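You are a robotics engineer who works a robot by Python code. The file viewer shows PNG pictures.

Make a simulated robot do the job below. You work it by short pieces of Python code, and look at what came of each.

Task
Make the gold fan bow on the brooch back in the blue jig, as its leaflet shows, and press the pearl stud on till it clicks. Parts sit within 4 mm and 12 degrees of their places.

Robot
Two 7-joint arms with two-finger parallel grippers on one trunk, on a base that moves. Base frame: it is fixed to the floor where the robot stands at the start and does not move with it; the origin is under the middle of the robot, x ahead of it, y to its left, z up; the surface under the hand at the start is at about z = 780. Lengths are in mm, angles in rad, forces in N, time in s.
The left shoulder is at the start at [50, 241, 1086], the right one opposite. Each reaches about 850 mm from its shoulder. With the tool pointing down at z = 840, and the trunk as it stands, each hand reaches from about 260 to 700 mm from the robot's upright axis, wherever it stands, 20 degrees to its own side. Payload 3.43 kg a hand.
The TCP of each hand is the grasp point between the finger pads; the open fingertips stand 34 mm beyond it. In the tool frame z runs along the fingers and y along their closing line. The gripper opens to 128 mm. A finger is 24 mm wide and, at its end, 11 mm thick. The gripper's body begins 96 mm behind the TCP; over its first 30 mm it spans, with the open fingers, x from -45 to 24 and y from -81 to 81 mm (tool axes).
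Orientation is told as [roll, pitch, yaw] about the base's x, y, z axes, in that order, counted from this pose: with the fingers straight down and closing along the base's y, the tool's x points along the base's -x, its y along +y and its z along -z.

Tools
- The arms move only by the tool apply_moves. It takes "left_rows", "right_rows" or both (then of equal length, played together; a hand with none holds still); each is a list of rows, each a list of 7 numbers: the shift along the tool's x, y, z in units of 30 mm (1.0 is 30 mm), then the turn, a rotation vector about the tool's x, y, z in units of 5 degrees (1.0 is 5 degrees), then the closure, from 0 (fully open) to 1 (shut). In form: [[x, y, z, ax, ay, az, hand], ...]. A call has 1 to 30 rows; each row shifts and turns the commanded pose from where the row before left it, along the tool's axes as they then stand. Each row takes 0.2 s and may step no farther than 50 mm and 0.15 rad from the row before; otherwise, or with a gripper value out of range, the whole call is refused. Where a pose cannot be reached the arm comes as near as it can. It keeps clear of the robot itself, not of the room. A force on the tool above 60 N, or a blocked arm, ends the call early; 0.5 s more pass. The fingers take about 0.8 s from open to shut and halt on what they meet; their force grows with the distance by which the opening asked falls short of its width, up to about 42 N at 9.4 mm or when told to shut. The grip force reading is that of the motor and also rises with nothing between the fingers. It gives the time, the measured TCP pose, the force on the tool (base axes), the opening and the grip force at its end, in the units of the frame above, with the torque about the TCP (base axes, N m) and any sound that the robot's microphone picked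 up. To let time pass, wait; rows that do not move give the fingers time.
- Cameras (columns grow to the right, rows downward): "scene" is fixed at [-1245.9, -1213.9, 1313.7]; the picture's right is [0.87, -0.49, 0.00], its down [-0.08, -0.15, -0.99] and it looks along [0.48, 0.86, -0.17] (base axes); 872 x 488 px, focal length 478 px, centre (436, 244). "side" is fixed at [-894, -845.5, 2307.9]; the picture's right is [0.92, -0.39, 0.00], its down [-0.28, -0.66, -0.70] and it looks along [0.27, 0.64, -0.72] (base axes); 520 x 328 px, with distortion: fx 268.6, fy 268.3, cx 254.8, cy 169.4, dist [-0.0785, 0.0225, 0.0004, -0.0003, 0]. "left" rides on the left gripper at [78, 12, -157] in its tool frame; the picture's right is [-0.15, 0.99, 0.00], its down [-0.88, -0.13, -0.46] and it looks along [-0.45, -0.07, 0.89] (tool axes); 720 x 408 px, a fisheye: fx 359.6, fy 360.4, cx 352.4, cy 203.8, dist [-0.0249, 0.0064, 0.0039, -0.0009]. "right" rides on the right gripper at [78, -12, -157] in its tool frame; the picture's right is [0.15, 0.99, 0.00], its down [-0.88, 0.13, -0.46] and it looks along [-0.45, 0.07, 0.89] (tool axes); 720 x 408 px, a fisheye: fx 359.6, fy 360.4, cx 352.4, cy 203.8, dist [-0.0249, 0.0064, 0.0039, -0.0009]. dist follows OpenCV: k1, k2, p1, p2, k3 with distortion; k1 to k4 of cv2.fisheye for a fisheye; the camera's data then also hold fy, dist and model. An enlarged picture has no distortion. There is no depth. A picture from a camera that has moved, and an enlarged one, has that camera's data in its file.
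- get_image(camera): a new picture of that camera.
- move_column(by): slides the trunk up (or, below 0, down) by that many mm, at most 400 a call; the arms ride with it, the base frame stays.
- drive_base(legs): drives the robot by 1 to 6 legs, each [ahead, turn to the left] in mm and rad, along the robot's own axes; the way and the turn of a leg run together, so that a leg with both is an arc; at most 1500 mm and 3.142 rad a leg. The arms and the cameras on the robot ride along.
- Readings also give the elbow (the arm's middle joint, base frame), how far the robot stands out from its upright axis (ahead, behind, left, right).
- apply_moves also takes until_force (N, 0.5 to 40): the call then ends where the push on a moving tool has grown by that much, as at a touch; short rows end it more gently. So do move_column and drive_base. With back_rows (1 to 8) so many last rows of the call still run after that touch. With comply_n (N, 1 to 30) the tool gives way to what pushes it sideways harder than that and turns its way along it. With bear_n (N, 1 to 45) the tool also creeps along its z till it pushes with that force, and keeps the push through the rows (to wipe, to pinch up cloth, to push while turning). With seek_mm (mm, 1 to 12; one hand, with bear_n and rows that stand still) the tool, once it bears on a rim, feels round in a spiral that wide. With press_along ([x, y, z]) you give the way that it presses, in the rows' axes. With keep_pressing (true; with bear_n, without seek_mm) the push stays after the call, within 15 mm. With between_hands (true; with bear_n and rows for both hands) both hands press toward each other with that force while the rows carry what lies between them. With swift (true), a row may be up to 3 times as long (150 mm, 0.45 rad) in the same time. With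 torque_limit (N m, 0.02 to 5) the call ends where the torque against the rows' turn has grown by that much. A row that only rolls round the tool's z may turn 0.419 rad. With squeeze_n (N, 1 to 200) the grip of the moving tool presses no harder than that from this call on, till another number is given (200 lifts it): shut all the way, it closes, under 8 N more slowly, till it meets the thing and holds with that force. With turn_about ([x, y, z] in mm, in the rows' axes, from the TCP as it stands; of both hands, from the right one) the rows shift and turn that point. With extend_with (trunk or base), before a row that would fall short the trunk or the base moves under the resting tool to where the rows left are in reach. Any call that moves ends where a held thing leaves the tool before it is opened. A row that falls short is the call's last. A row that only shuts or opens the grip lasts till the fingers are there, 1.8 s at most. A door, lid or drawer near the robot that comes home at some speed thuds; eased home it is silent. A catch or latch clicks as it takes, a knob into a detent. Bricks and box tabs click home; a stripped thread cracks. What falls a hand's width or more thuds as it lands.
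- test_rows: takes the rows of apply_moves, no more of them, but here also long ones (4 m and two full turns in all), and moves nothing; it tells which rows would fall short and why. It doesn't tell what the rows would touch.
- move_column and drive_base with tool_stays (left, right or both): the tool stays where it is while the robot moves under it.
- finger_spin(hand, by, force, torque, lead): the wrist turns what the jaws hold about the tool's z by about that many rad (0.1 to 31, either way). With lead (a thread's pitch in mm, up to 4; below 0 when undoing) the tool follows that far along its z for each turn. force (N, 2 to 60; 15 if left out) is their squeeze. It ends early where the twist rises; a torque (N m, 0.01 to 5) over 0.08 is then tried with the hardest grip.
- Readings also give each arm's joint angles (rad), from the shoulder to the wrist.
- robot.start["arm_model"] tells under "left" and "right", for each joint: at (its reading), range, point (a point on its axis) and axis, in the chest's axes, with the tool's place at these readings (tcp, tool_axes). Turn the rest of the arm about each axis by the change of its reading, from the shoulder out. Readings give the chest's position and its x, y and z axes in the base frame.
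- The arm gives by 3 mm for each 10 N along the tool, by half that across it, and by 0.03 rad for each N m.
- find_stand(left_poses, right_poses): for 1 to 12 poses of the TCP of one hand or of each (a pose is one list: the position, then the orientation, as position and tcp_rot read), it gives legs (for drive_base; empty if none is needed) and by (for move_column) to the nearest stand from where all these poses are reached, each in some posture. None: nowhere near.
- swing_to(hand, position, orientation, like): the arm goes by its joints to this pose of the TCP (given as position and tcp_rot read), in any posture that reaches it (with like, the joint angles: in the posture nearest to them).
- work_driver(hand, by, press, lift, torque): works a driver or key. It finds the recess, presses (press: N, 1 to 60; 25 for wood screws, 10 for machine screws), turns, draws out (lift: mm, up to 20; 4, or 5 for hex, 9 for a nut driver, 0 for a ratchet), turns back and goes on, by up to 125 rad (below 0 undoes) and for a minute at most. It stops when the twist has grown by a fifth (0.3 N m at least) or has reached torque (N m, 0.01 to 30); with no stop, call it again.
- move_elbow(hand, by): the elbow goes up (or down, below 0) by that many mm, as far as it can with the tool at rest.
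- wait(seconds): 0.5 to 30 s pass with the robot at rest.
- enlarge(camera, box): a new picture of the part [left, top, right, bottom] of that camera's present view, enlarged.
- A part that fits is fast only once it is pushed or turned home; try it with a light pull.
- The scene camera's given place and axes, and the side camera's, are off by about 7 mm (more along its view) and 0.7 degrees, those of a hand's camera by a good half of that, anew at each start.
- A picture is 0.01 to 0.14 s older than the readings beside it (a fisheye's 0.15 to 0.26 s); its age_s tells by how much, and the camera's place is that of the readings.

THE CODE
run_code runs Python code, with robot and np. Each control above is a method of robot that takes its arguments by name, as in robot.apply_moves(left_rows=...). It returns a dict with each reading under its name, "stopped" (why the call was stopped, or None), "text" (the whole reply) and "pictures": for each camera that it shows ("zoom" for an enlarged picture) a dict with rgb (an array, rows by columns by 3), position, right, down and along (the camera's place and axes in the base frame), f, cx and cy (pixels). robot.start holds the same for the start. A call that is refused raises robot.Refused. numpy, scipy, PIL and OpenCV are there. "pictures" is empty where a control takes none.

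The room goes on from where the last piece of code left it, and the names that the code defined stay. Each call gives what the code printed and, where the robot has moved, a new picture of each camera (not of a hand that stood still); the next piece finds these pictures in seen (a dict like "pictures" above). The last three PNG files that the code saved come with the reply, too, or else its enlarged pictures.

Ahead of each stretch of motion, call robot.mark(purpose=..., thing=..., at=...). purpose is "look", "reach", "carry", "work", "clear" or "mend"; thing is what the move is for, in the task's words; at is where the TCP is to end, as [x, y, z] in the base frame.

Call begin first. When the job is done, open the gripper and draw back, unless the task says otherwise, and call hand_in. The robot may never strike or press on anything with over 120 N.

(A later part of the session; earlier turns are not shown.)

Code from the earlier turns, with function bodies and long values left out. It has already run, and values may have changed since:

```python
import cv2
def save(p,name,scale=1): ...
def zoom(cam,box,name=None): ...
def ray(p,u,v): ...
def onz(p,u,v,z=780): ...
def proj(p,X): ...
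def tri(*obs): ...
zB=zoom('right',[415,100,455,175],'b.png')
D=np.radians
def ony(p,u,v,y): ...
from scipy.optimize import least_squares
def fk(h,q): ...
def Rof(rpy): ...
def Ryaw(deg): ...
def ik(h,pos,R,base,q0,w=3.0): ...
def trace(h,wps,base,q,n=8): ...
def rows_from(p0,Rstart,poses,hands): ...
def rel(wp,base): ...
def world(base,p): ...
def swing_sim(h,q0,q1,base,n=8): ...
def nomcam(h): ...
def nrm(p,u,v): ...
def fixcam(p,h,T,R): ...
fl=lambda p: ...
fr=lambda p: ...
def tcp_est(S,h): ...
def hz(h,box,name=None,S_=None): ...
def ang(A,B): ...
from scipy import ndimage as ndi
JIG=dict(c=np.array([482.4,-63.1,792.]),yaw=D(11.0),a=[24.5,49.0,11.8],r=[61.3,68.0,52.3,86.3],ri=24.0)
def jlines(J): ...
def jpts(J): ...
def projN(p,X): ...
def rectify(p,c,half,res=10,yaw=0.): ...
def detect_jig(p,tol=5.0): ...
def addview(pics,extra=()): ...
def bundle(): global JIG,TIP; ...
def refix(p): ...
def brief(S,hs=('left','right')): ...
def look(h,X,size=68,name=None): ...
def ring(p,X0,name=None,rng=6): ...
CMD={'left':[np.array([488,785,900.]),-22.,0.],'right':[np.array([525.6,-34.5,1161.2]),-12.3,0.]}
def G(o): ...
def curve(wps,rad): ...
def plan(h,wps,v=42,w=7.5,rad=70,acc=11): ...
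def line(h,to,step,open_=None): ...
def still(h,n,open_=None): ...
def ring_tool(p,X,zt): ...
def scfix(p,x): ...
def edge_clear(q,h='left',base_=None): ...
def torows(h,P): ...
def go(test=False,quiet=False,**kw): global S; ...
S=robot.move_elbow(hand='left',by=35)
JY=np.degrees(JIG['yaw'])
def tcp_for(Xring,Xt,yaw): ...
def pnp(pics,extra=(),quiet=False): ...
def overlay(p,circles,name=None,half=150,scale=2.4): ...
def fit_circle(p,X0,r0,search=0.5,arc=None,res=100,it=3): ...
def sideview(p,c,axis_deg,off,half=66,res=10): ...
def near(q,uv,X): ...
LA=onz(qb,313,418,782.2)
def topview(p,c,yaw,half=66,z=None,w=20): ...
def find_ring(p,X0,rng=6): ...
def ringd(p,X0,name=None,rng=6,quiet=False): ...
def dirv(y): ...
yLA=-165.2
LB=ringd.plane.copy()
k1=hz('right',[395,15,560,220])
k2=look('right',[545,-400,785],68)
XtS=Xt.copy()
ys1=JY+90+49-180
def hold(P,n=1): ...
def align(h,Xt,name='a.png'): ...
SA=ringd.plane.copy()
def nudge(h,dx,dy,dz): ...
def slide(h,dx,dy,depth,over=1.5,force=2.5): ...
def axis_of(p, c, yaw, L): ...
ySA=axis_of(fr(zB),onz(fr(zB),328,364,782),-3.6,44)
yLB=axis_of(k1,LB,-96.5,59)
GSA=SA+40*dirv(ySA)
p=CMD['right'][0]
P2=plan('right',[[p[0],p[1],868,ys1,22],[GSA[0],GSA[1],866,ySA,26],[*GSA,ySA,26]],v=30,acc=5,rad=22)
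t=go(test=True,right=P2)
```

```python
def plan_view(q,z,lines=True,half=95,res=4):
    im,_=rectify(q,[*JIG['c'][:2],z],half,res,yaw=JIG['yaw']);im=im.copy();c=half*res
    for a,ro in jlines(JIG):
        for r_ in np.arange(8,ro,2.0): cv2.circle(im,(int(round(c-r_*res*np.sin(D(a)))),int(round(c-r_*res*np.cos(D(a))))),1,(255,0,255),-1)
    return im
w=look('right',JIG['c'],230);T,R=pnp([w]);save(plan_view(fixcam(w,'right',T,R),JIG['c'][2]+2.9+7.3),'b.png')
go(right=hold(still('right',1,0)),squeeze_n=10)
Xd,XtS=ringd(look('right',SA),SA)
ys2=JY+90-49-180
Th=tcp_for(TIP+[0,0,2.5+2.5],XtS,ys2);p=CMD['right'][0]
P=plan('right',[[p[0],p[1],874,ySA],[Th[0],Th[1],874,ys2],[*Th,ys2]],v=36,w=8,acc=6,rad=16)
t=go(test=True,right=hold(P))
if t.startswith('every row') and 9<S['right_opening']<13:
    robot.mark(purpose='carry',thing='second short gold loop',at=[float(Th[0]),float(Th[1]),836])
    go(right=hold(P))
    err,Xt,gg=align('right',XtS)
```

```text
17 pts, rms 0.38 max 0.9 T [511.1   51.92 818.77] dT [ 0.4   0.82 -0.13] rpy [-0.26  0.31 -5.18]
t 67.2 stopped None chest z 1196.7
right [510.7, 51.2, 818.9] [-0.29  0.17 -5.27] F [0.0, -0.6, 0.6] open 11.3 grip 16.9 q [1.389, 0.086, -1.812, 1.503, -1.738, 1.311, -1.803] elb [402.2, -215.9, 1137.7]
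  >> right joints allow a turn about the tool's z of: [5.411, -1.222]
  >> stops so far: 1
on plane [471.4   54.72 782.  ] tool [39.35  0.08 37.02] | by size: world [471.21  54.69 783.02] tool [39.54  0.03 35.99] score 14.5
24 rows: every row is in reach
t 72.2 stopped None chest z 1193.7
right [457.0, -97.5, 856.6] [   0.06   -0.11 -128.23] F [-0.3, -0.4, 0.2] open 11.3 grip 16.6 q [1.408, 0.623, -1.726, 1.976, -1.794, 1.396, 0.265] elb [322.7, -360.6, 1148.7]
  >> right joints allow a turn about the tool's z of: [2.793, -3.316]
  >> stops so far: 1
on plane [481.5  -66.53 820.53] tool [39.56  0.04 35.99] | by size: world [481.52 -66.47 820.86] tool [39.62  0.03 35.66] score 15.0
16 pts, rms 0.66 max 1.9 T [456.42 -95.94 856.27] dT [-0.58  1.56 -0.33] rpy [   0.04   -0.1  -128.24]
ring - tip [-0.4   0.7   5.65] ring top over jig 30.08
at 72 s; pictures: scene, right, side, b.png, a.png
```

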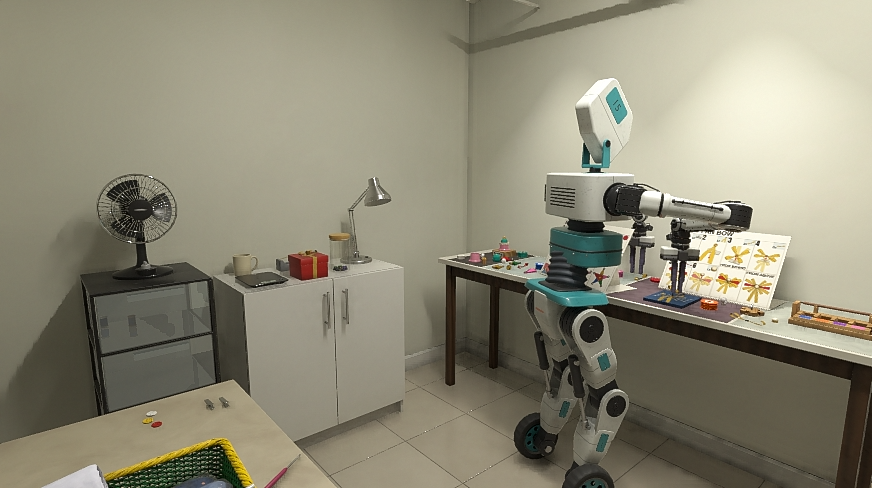

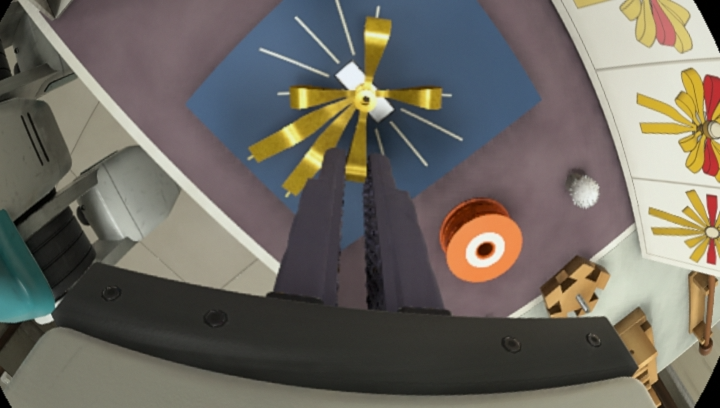

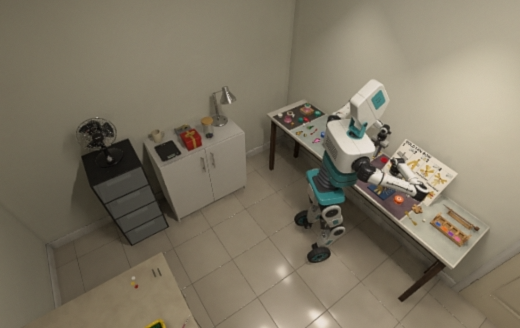

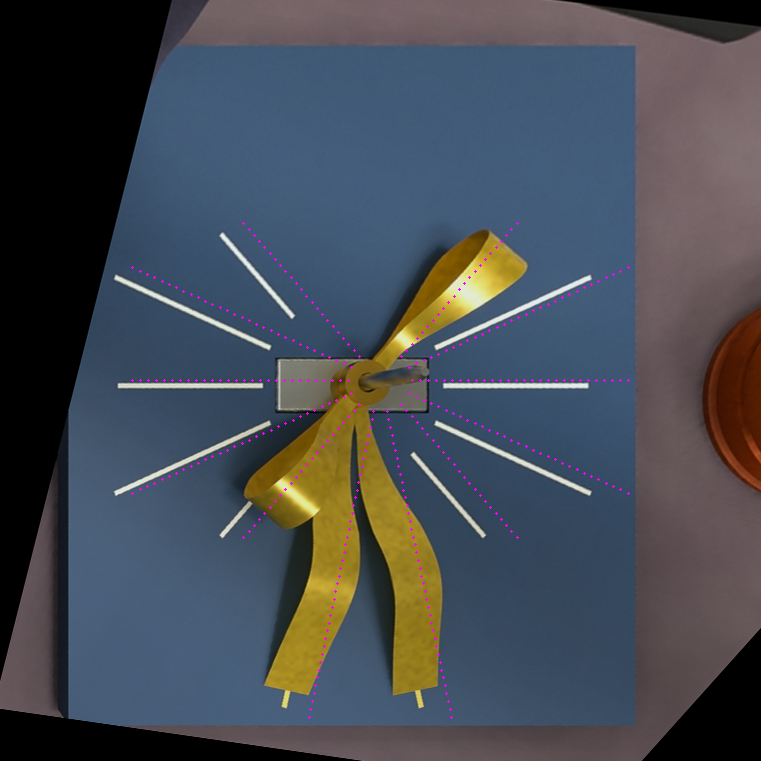

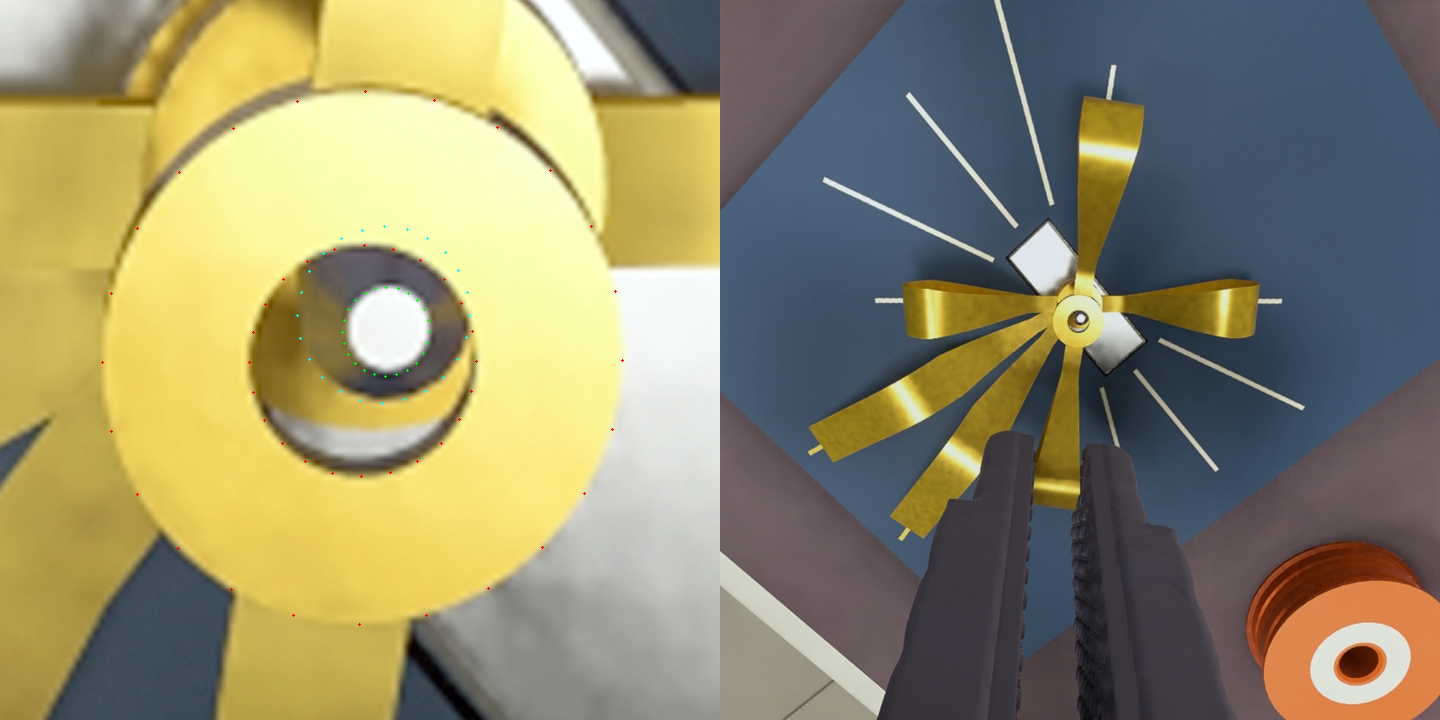

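```python
def slide(h,dx,dy,depth,over=1.5,force=2.5):
    p,y,g=CMD[h];zz=[1.0,2.6,4.5,6.5];z=6.5
    while depth-z>7: z+=3;zz.append(z)
    while z<depth+over-0.05: z=min(z+(2 if depth-z>4 else 1.1),depth+over);zz.append(z)
    P=np.array([[*(p+[dx*min(1,0.5*(i+1)),dy*min(1,0.5*(i+1)),-z]),y,g] for i,z in enumerate(zz)])
    go(**{h:hold(P)},until_force=force);print('went down',round(p[2]-CMD[h][0][2],1))
slide('right',0.35,-0.55,21.5,over=0)
err,Xt,gg=align('right',XtS)
zoom('scene',[645,275,700,310],'b.png')
```

```text
t 75.4 stopped stopped in row 13 (right hand): the force on the tool changed by as much as was asked; the commanded pose now lies on the row's line, as far along as the tool got chest z 1193.7
right [456.4, -97.4, 835.1] [   0.06    0.   -128.23] F [-0.4, 0.3, -0.3] open 11.3 grip 16.7 q [1.37, 0.616, -1.749, 1.951, -1.836, 1.365, 0.258] elb [323.2, -358.8, 1136.9]
  >> right joints allow a turn about the tool's z of: [2.793, -3.316]
  >> stops so far: 1
  >> stopped in row 13 (right hand): the force on the tool changed by as much as was asked; the commanded pose now lies on the row's line, as far along as the tool got
went down 20.8
on plane [480.95 -66.35 799.11] tool [39.58  0.04 35.99] | by size: world [480.95 -66.37 799.04] tool [39.57  0.04 36.06] score 12.2
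18 pts, rms 0.58 max 1.7 T [456.17 -97.08 834.43] dT [-0.23  0.32 -0.67] rpy [   0.01   -0.03 -128.19]
ring - tip [ -0.69  -0.42 -16.53] ring top over jig 7.9
at 75 s; pictures: scene, right, side, a.png, b.png
```

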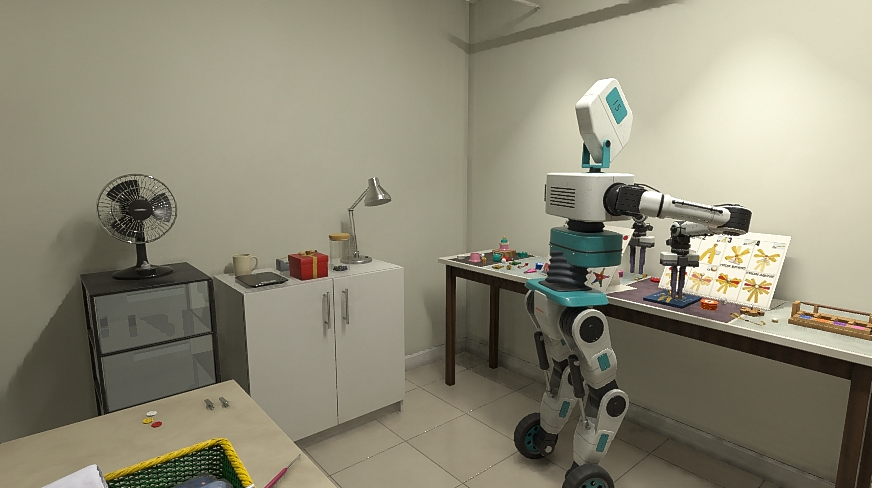

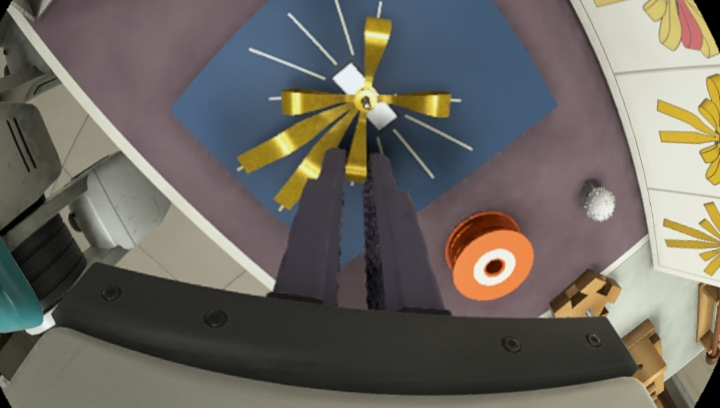

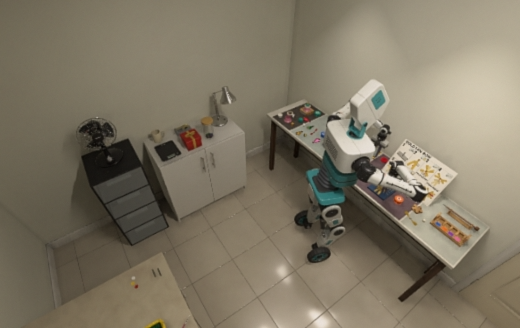

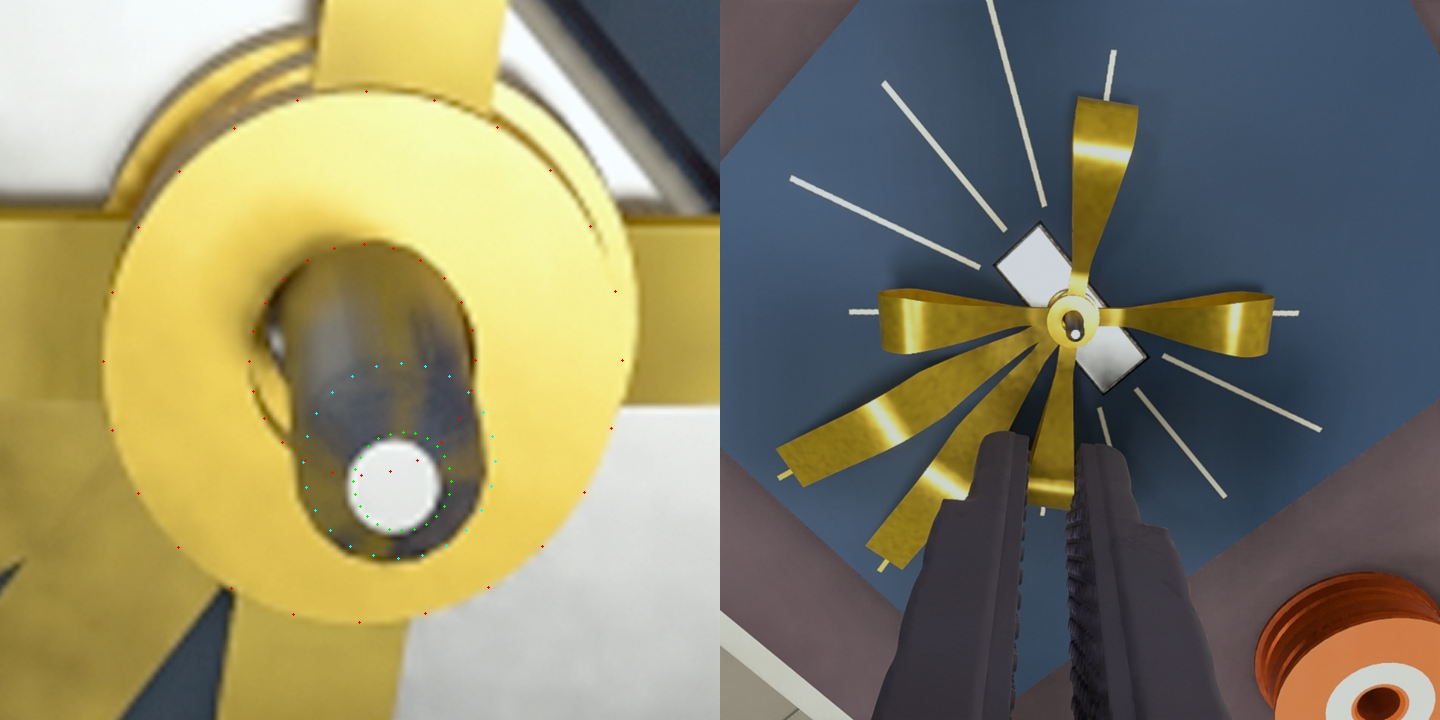

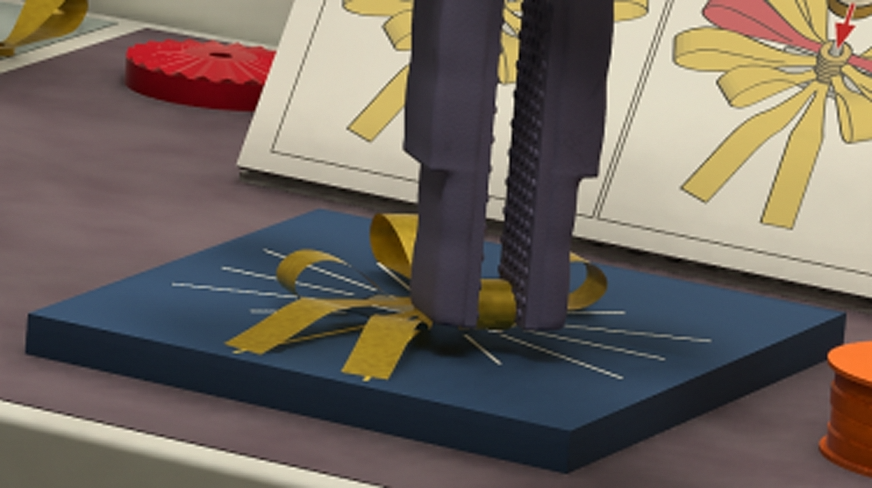

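```python
yLB=-96.7;GLB=LB+56*dirv(yLB);GLB[2]=782+31.3+3.5
p=CMD['right'][0]
robot.mark(purpose='clear',thing='second short gold loop',at=[float(p[0]),float(p[1]),868])
go(right=still('right',1,17.5))
P2=plan('right',[[p[0],p[1],850,ys2,17.5],[p[0],p[1],872,ys2,17.5],[GLB[0],GLB[1],866,yLB,26],[*GLB,yLB,26]],v=42,acc=6,rad=28)
t=go(test=True,right=hold(P2))
if t.startswith('every row') and S['right_opening']>15:
    robot.mark(purpose='reach',thing='first long gold loop',at=[float(x) for x in GLB])
    go(right=hold(P2))
    Xd,Xt=ringd(look('right',LB),LB)
    hz('right',[280,0,460,200],'a.png')
    zoom('scene',[645,275,700,310],'b.png')
```

```text
t 75.9 stopped None chest z 1193.7
right [456.4, -97.4, 835.1] [   0.06   -0.11 -128.23] F [0.3, 0.3, 0.8] open 17.2 grip 0.1 q [1.37, 0.616, -1.749, 1.951, -1.836, 1.365, 0.258] elb [323.2, -358.8, 1136.9]
  >> right joints allow a turn about the tool's z of: [2.793, -3.316]
  >> stops so far: 1
17 rows: every row is in reach
t 79.4 stopped None chest z 1193.7
right [466.5, -409.7, 817.9] [ -0.11  -0.11 -96.6 ] F [0.4, 0.3, 0.1] open 24.2 grip 0.0 q [1.353, 1.138, -1.724, 1.517, -1.651, 1.216, -1.269] elb [187.6, -440.8, 1156.5]
  >> right joints allow a turn about the tool's z of: [4.189, -1.745]
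  >> stops so far: 1
on plane [ 473.47 -352.85  782.  ] tool [57.35  0.46 35.78] | by size: world [ 473.53 -352.97  780.71] tool [57.23  0.54 37.08] score 13.3
at 79 s; pictures: scene, right, side, a.png, b.png
```

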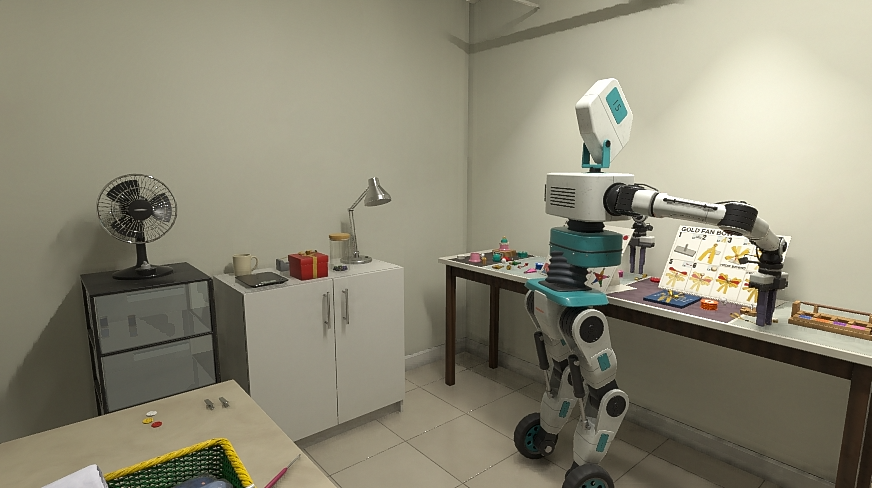

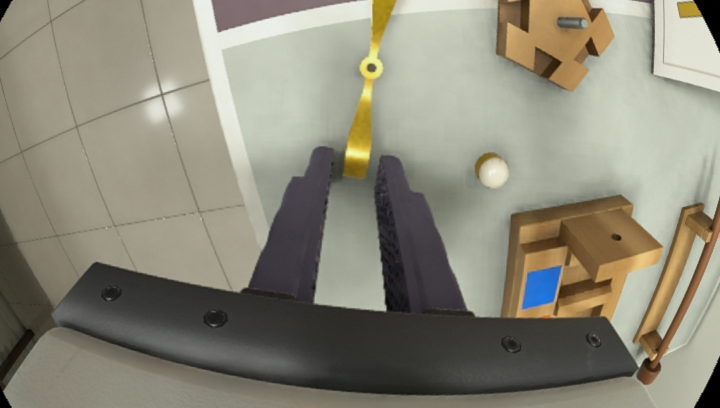

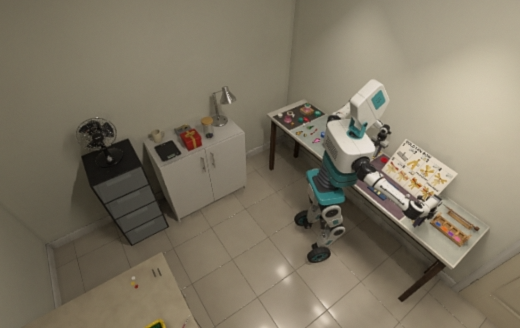

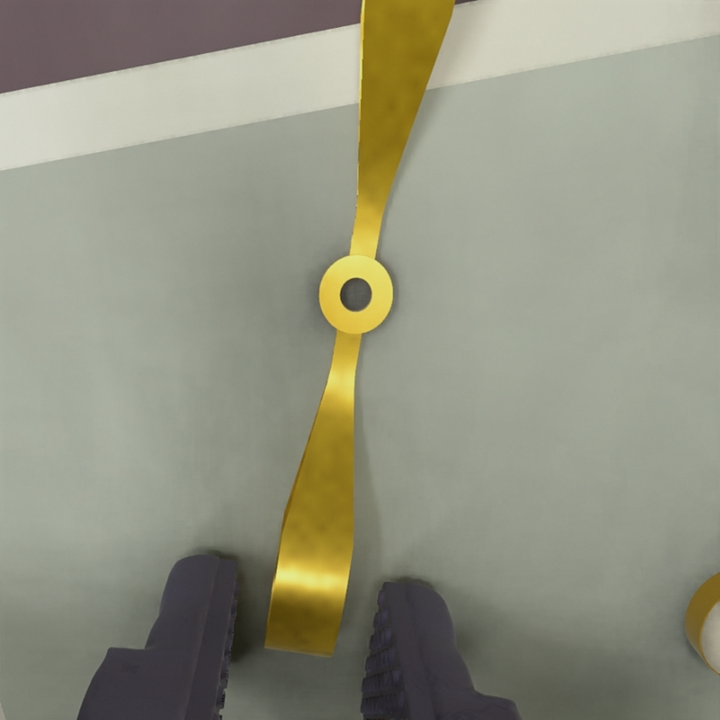

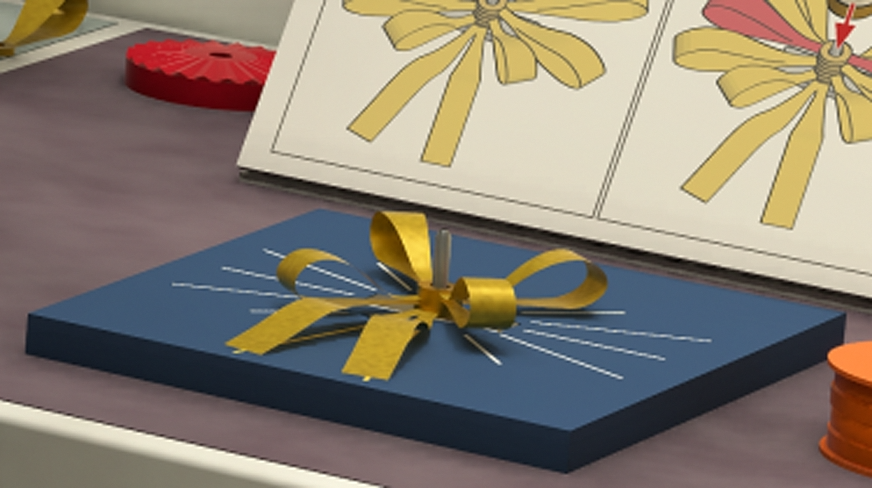

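```python
k3=look('right',[545,-402,786],68,'c.png')
go(right=hold(still('right',1,0)),squeeze_n=10)
Xd,XtS=ringd(look('right',LB),LB)
yl1=JY+90+24.5-180
Th=tcp_for(TIP+[0,0,2.5+2.5],XtS,yl1);p=CMD['right'][0]
P=plan('right',[[p[0],p[1],878,yLB],[Th[0],Th[1],880,yl1],[*Th,yl1]],v=38,w=8,acc=6,rad=22)
t=go(test=True,right=hold(P))
if t.startswith('every row') and 9<S['right_opening']<13:
    robot.mark(purpose='carry',thing='first long gold loop',at=[float(Th[0]),float(Th[1]),837])
    go(right=hold(P))
    err,Xt,gg=align('right',XtS)
```

```text
t 81.0 stopped None chest z 1193.7
right [466.4, -409.6, 818.0] [ -0.11  -0.11 -96.66] F [-0.6, -0.2, 0.2] open 11.1 grip 12.3 q [1.353, 1.138, -1.724, 1.517, -1.651, 1.216, -1.269] elb [187.6, -440.8, 1156.5]
  >> right joints allow a turn about the tool's z of: [4.189, -1.745]
  >> stops so far: 1
on plane [ 472.74 -352.94  782.  ] tool [57.08 -0.2  35.89] | by size: world [ 472.68 -352.82  783.33] tool [57.2  -0.28 34.56] score 13.4
17 rows: every row is in reach
t 84.8 stopped None chest z 1194.6
right [515.2, -112.9, 854.8] [ -0.17  -0.11 -54.77] F [-0.4, 0.3, 0.0] open 11.1 grip 13.0 q [1.445, 0.56, -1.742, 1.744, -1.719, 1.36, -1.192] elb [339.8, -347.1, 1158.9]
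  >> right joints allow a turn about the tool's z of: [4.189, -1.745]
  >> stops so far: 1
on plane [481.97 -66.4  820.13] tool [57.22 -0.23 34.56] | by size: world [481.94 -66.39 820.36] tool [57.24 -0.24 34.32] score 14.7
14 pts, rms 0.74 max 2.5 T [ 514.08 -111.93  853.55] dT [-1.12  0.97 -1.25] rpy [ -0.04   0.01 -54.78]
ring - tip [-0.49  0.29  4.37] ring top over jig 28.79
at 85 s; pictures: scene, right, side, c.png, a.png
```

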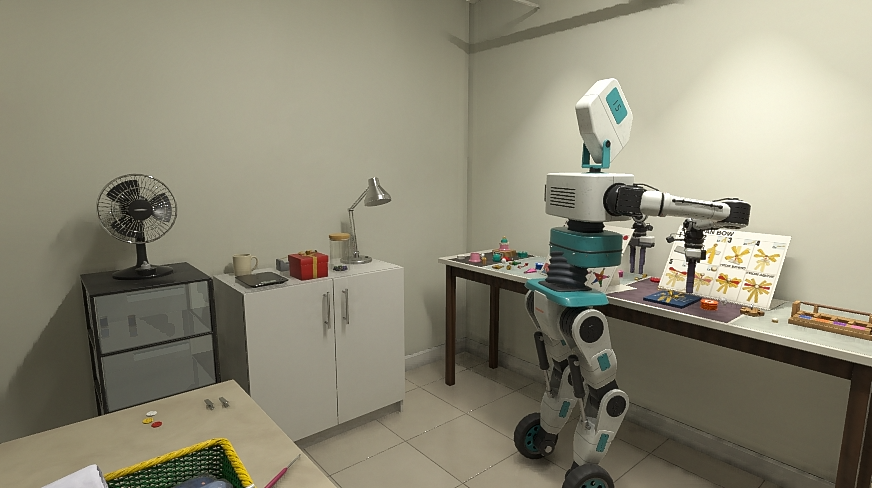

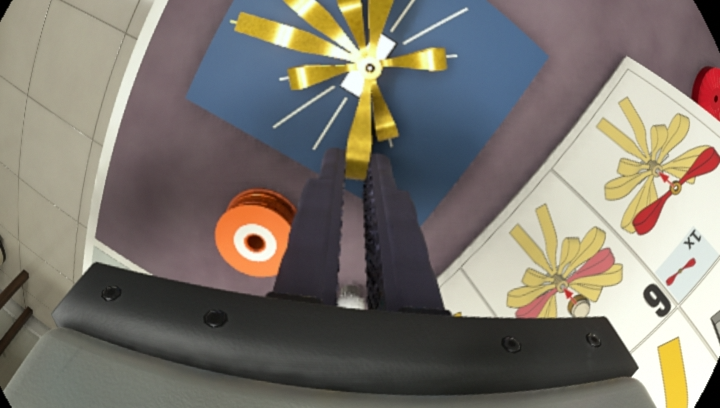

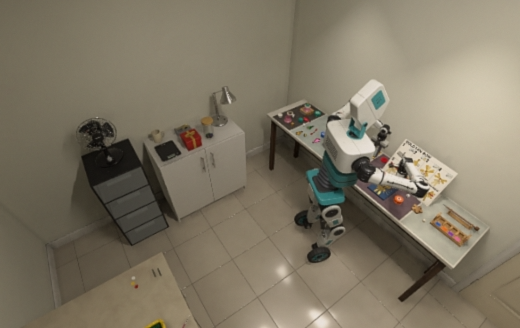

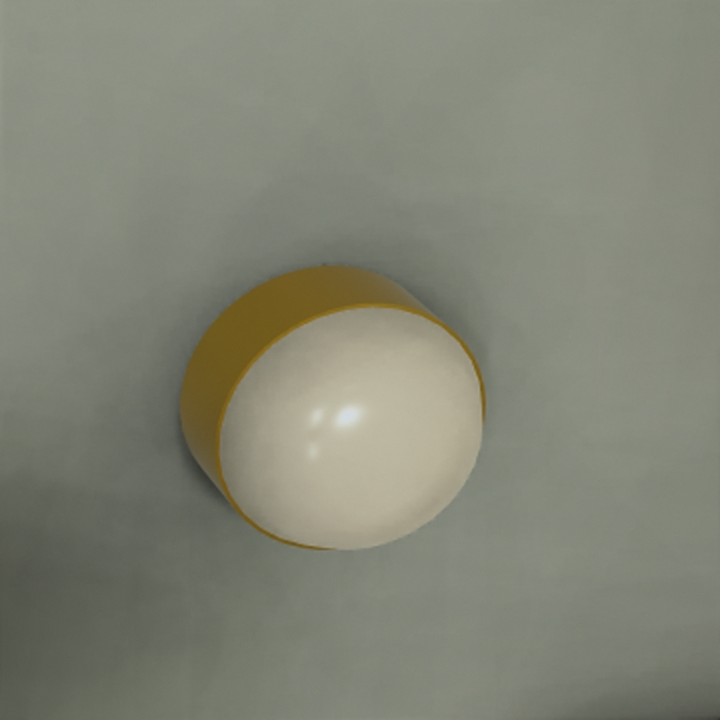

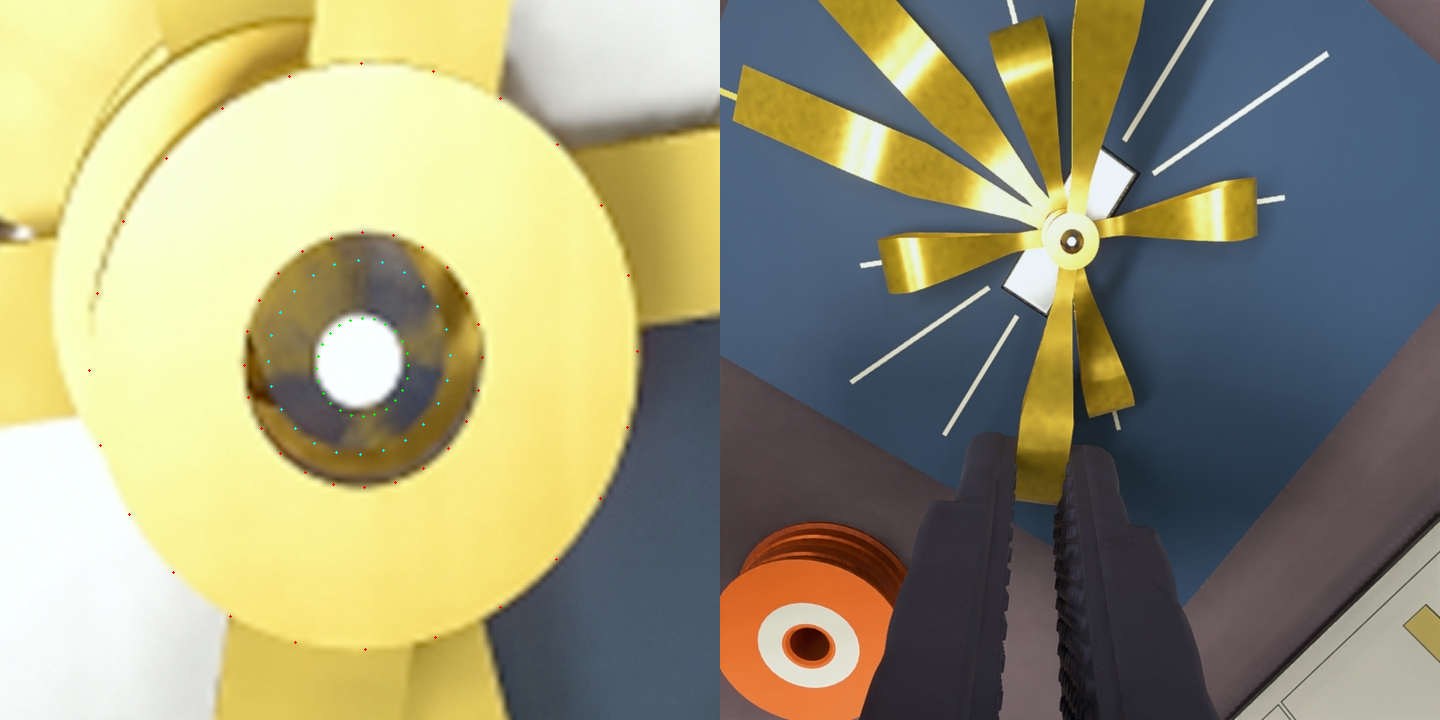

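```python
slide('right',0.35,-0.15,18.0,over=0)
err,Xt,gg=align('right',XtS)
zoom('scene',[645,275,700,310],'b.png')
```

```text
t 87.4 stopped None chest z 1194.6
right [513.8, -112.3, 836.4] [ -0.06  -0.11 -54.77] F [-0.4, 1.1, 0.2] open 11.1 grip 12.5 q [1.415, 0.553, -1.756, 1.723, -1.747, 1.332, -1.197] elb [334.9, -345.5, 1144.4]
  >> right joints allow a turn about the tool's z of: [4.189, -1.745]
  >> stops so far: 1
went down 18.0
on plane [480.66 -65.76 801.73] tool [57.2  -0.19 34.56] | by size: world [480.6  -65.73 802.32] tool [57.26 -0.22 33.97] score 14.1
13 pts, rms 0.57 max 1.4 T [ 514.07 -112.67  835.84] dT [ 0.27 -0.37 -0.56] rpy [ -0.06  -0.14 -54.71]
ring - tip [ -0.51  -0.54 -13.14] ring top over jig 11.28
at 87 s; pictures: scene, right, side, a.png, b.png
```

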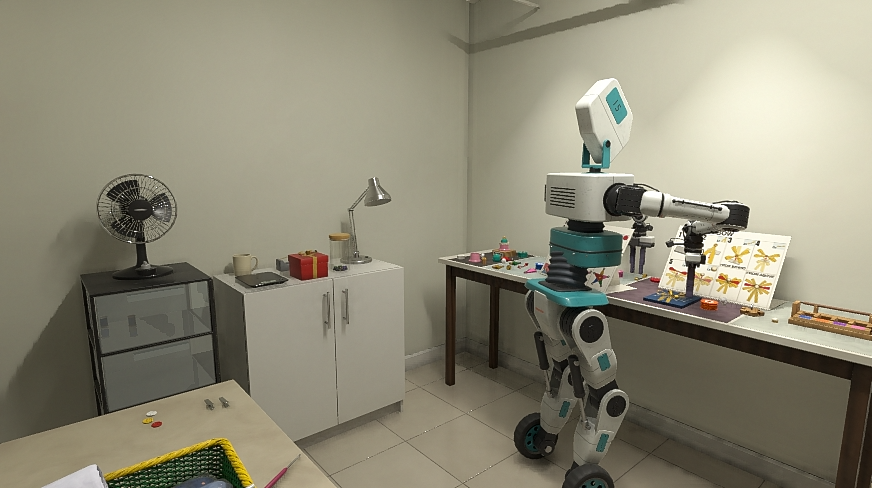

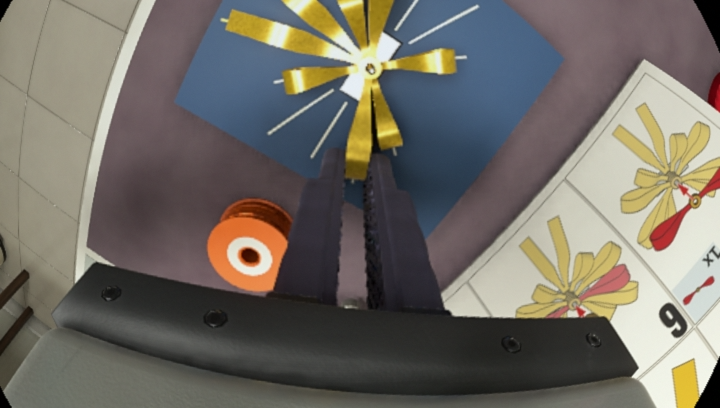

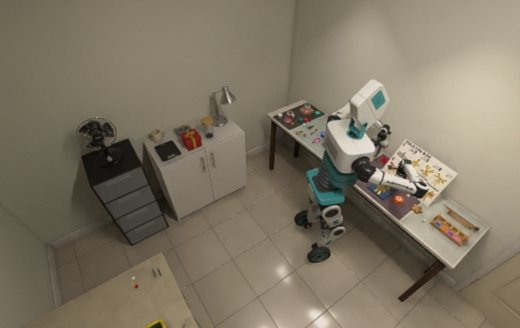

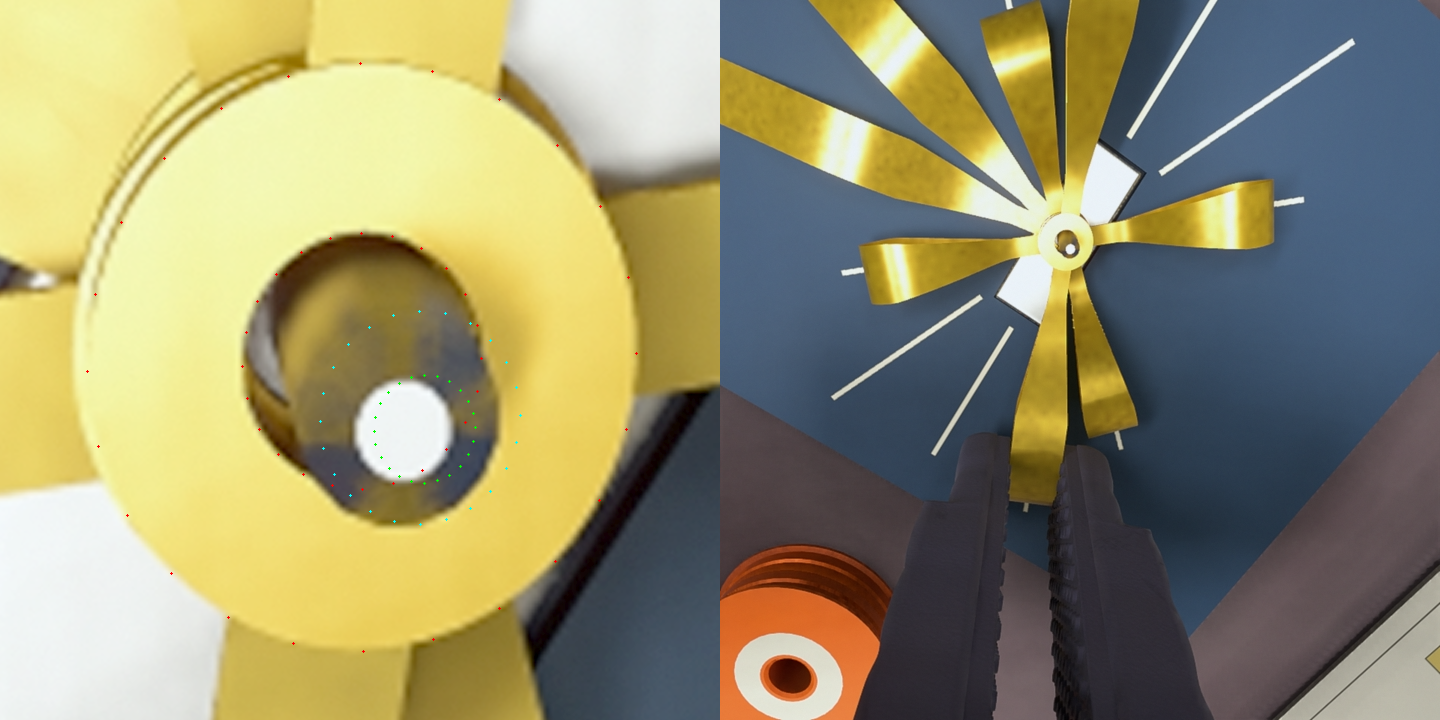

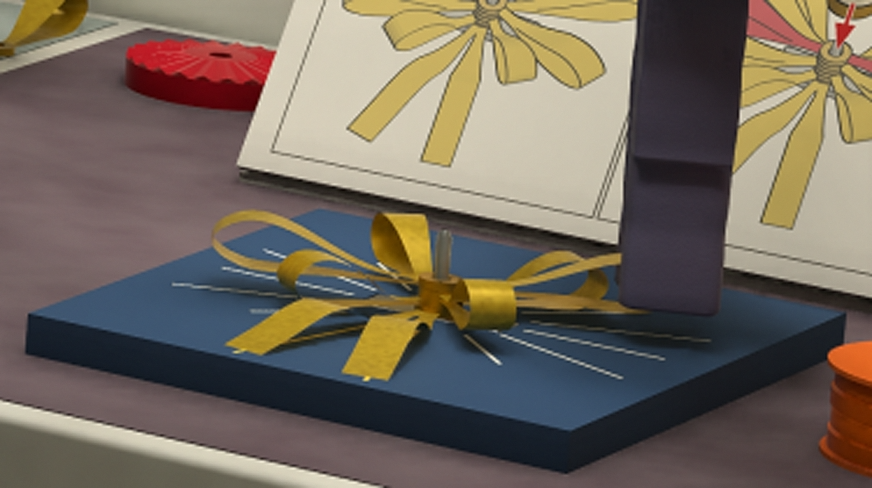

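```python
from scipy.optimize import minimize
def gradmap(p):
    f=cv2.GaussianBlur(p['rgb'].astype(np.float32),(0,0),1.0);f=np.sqrt(f)*16
    gx=cv2.Sobel(f,cv2.CV_32F,1,0);gy=cv2.Sobel(f,cv2.CV_32F,0,1);return ndi.spline_filter(np.sqrt(np.sqrt((gx**2+gy**2).sum(2))))
def circ(p,uvs,z):
    P=np.array([onz(p,u,v,z)[:2] for u,v in uvs]);s=least_squares(lambda x:np.linalg.norm(P-x[:2],axis=1)-x[2],[*P.mean(0),9]);return s.x
print('k3 bottom',circ(k3,[(181,410),(195,352),(240,296),(285,272),(330,265),(380,276)],779.5))
for z_ in (786,787,788): print('k3 rim',z_,circ(k3,[(217,455),(232,392),(280,333),(370,303),(440,322),(485,400),(310,549),(240,514)],z_))
print('k2 bottom',circ(k2,[(153,395),(172,342),(225,297),(300,278),(350,289)],779.5))
for z_ in (786,787,788): print('k2 rim',z_,circ(k2,[(196,455),(215,402),(268,353),(340,334),(400,346),(441,400),(250,527),(210,497)],z_))
lk=look('left',LA);Xd,XtL=ringd(lk,LA);XtL=lk['R'].T@(ringd.plane-lk['T']);LA=ringd.plane.copy()
lw=hz('left',[260,0,440,180],'a.png');print(ang(onz(lw,*proj(lw,LA+59*dirv(yLA)+[0,0,5]),787),LA))
save(topview(lw,LA,yLA,z=787),'b.png')
```

```text
k3 bottom [ 545.31 -405.35    9.22]
k3 rim 786 [ 546.28 -406.26    9.52]
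k3 rim 787 [ 545.83 -405.86    9.47]
k3 rim 788 [ 545.39 -405.47    9.41]
k2 bottom [ 546.13 -406.22    9.54]
k2 rim 786 [ 547.6  -406.88    9.52]
k2 rim 787 [ 546.78 -406.5     9.46]
k2 rim 788 [ 545.95 -406.13    9.41]
on plane [685.25 238.14 782.2 ] tool [54.23  0.65 67.67] | by size: world [685.32 238.13 782.9 ] tool [54.31  0.68 66.97] score 13.0
-165.2
at 87 s; pictures: a.png, b.png
```

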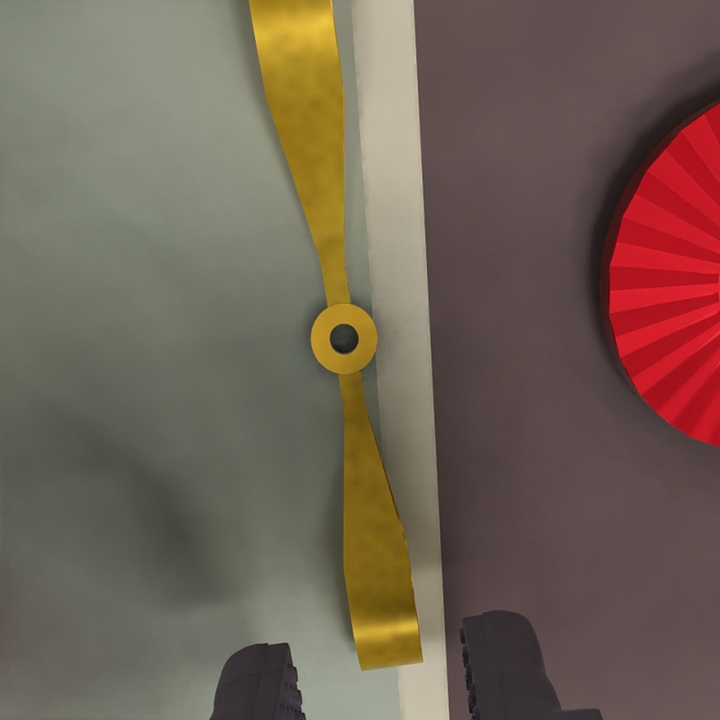

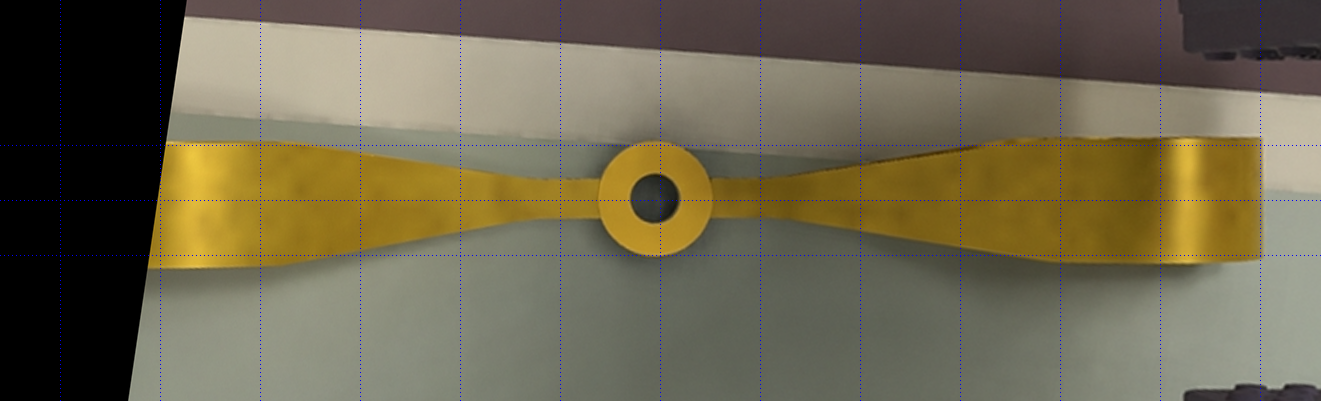

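```python
PE=np.array([545.7,-405.8,779.6]);yP=JY-90
p=CMD['right'][0]
robot.mark(purpose='clear',thing='first long gold loop',at=[float(PE[0]),float(PE[1]),838])
go(right=still('right',1,18))
P2=plan('right',[[p[0],p[1],853,yl1,18],[p[0],p[1],880,yl1,18],[505,-260,880,-68,30],[PE[0],PE[1],876,yP,34],[PE[0],PE[1],838,yP,34]],v=42,acc=6,rad=28)
t=go(test=True,right=hold(P2))
if t.startswith('every row') and S['right_opening']>15:
    go(right=P2)
    zoom('scene',[645,275,700,310],'b.png')
    Tg=CMD['left'][0]+Ryaw(yLA)@np.array([-1.75,0.66,31.8])
    robot.mark(purpose='reach',thing='second long gold loop',at=[float(x) for x in Tg])
    go(left=plan('left',[[*Tg,yLA]],v=14,acc=5))
    go(left=hold(still('left',1,0)),squeeze_n=10);print(edge_clear(S['left_joint angles']))
    Xd,XtS=ringd(look('left',LA),LA)
```

```text
t 88.2 stopped None chest z 1194.6
right [513.8, -112.3, 836.3] [ -0.06  -0.11 -54.77] F [-0.2, -0.1, -0.1] open 18.2 grip 0.1 q [1.415, 0.553, -1.756, 1.723, -1.747, 1.332, -1.197] elb [334.9, -345.5, 1144.4]
  >> right joints allow a turn about the tool's z of: [4.189, -1.745]
  >> stops so far: 1
17 rows: every row is in reach
t 91.7 stopped None chest z 1192.5
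right [544.7, -405.8, 837.7] [ -0.23   0.11 -79.18] F [0.1, 0.6, -0.4] open 33.2 grip 0.1 q [1.401, 0.899, -1.693, 1.192, -1.573, 1.3, -1.674] elb [256.8, -412.6, 1155.4]
  >> right joints allow a turn about the tool's z of: [4.538, -1.222]
  >> stops so far: 1
t 93.0 stopped None chest z 1192.5
left [631.5, 223.9, 816.6] [   0.17    0.29 -165.07] F [-0.5, -0.1, 0.6] open 27.7 grip 0.1 q [1.524, 0.714, -1.953, 1.585, 1.522, -1.154, -1.778] elb [487.6, 463.2, 1175.9]
  >> left joints allow a turn about the tool's z of: [1.222, -4.712]
  >> stops so far: 1
t 95.0 stopped None chest z 1192.5
left [631.5, 223.8, 816.6] [   0.17    0.29 -165.07] F [0.1, 0.0, 0.6] open 11.5 grip 7.5 q [1.524, 0.714, -1.953, 1.585, 1.522, -1.154, -1.778] elb [484.5, 457.8, 1175.8]
  >> left joints allow a turn about the tool's z of: [1.222, -4.712]
  >> stops so far: 1
111
on plane [685.78 238.27 782.2 ] tool [56.   -0.1  34.68] | by size: world [685.72 238.27 781.74] tool [55.95 -0.12 35.14] score 12.9
at 95 s; pictures: scene, right, left, side, b.png
```

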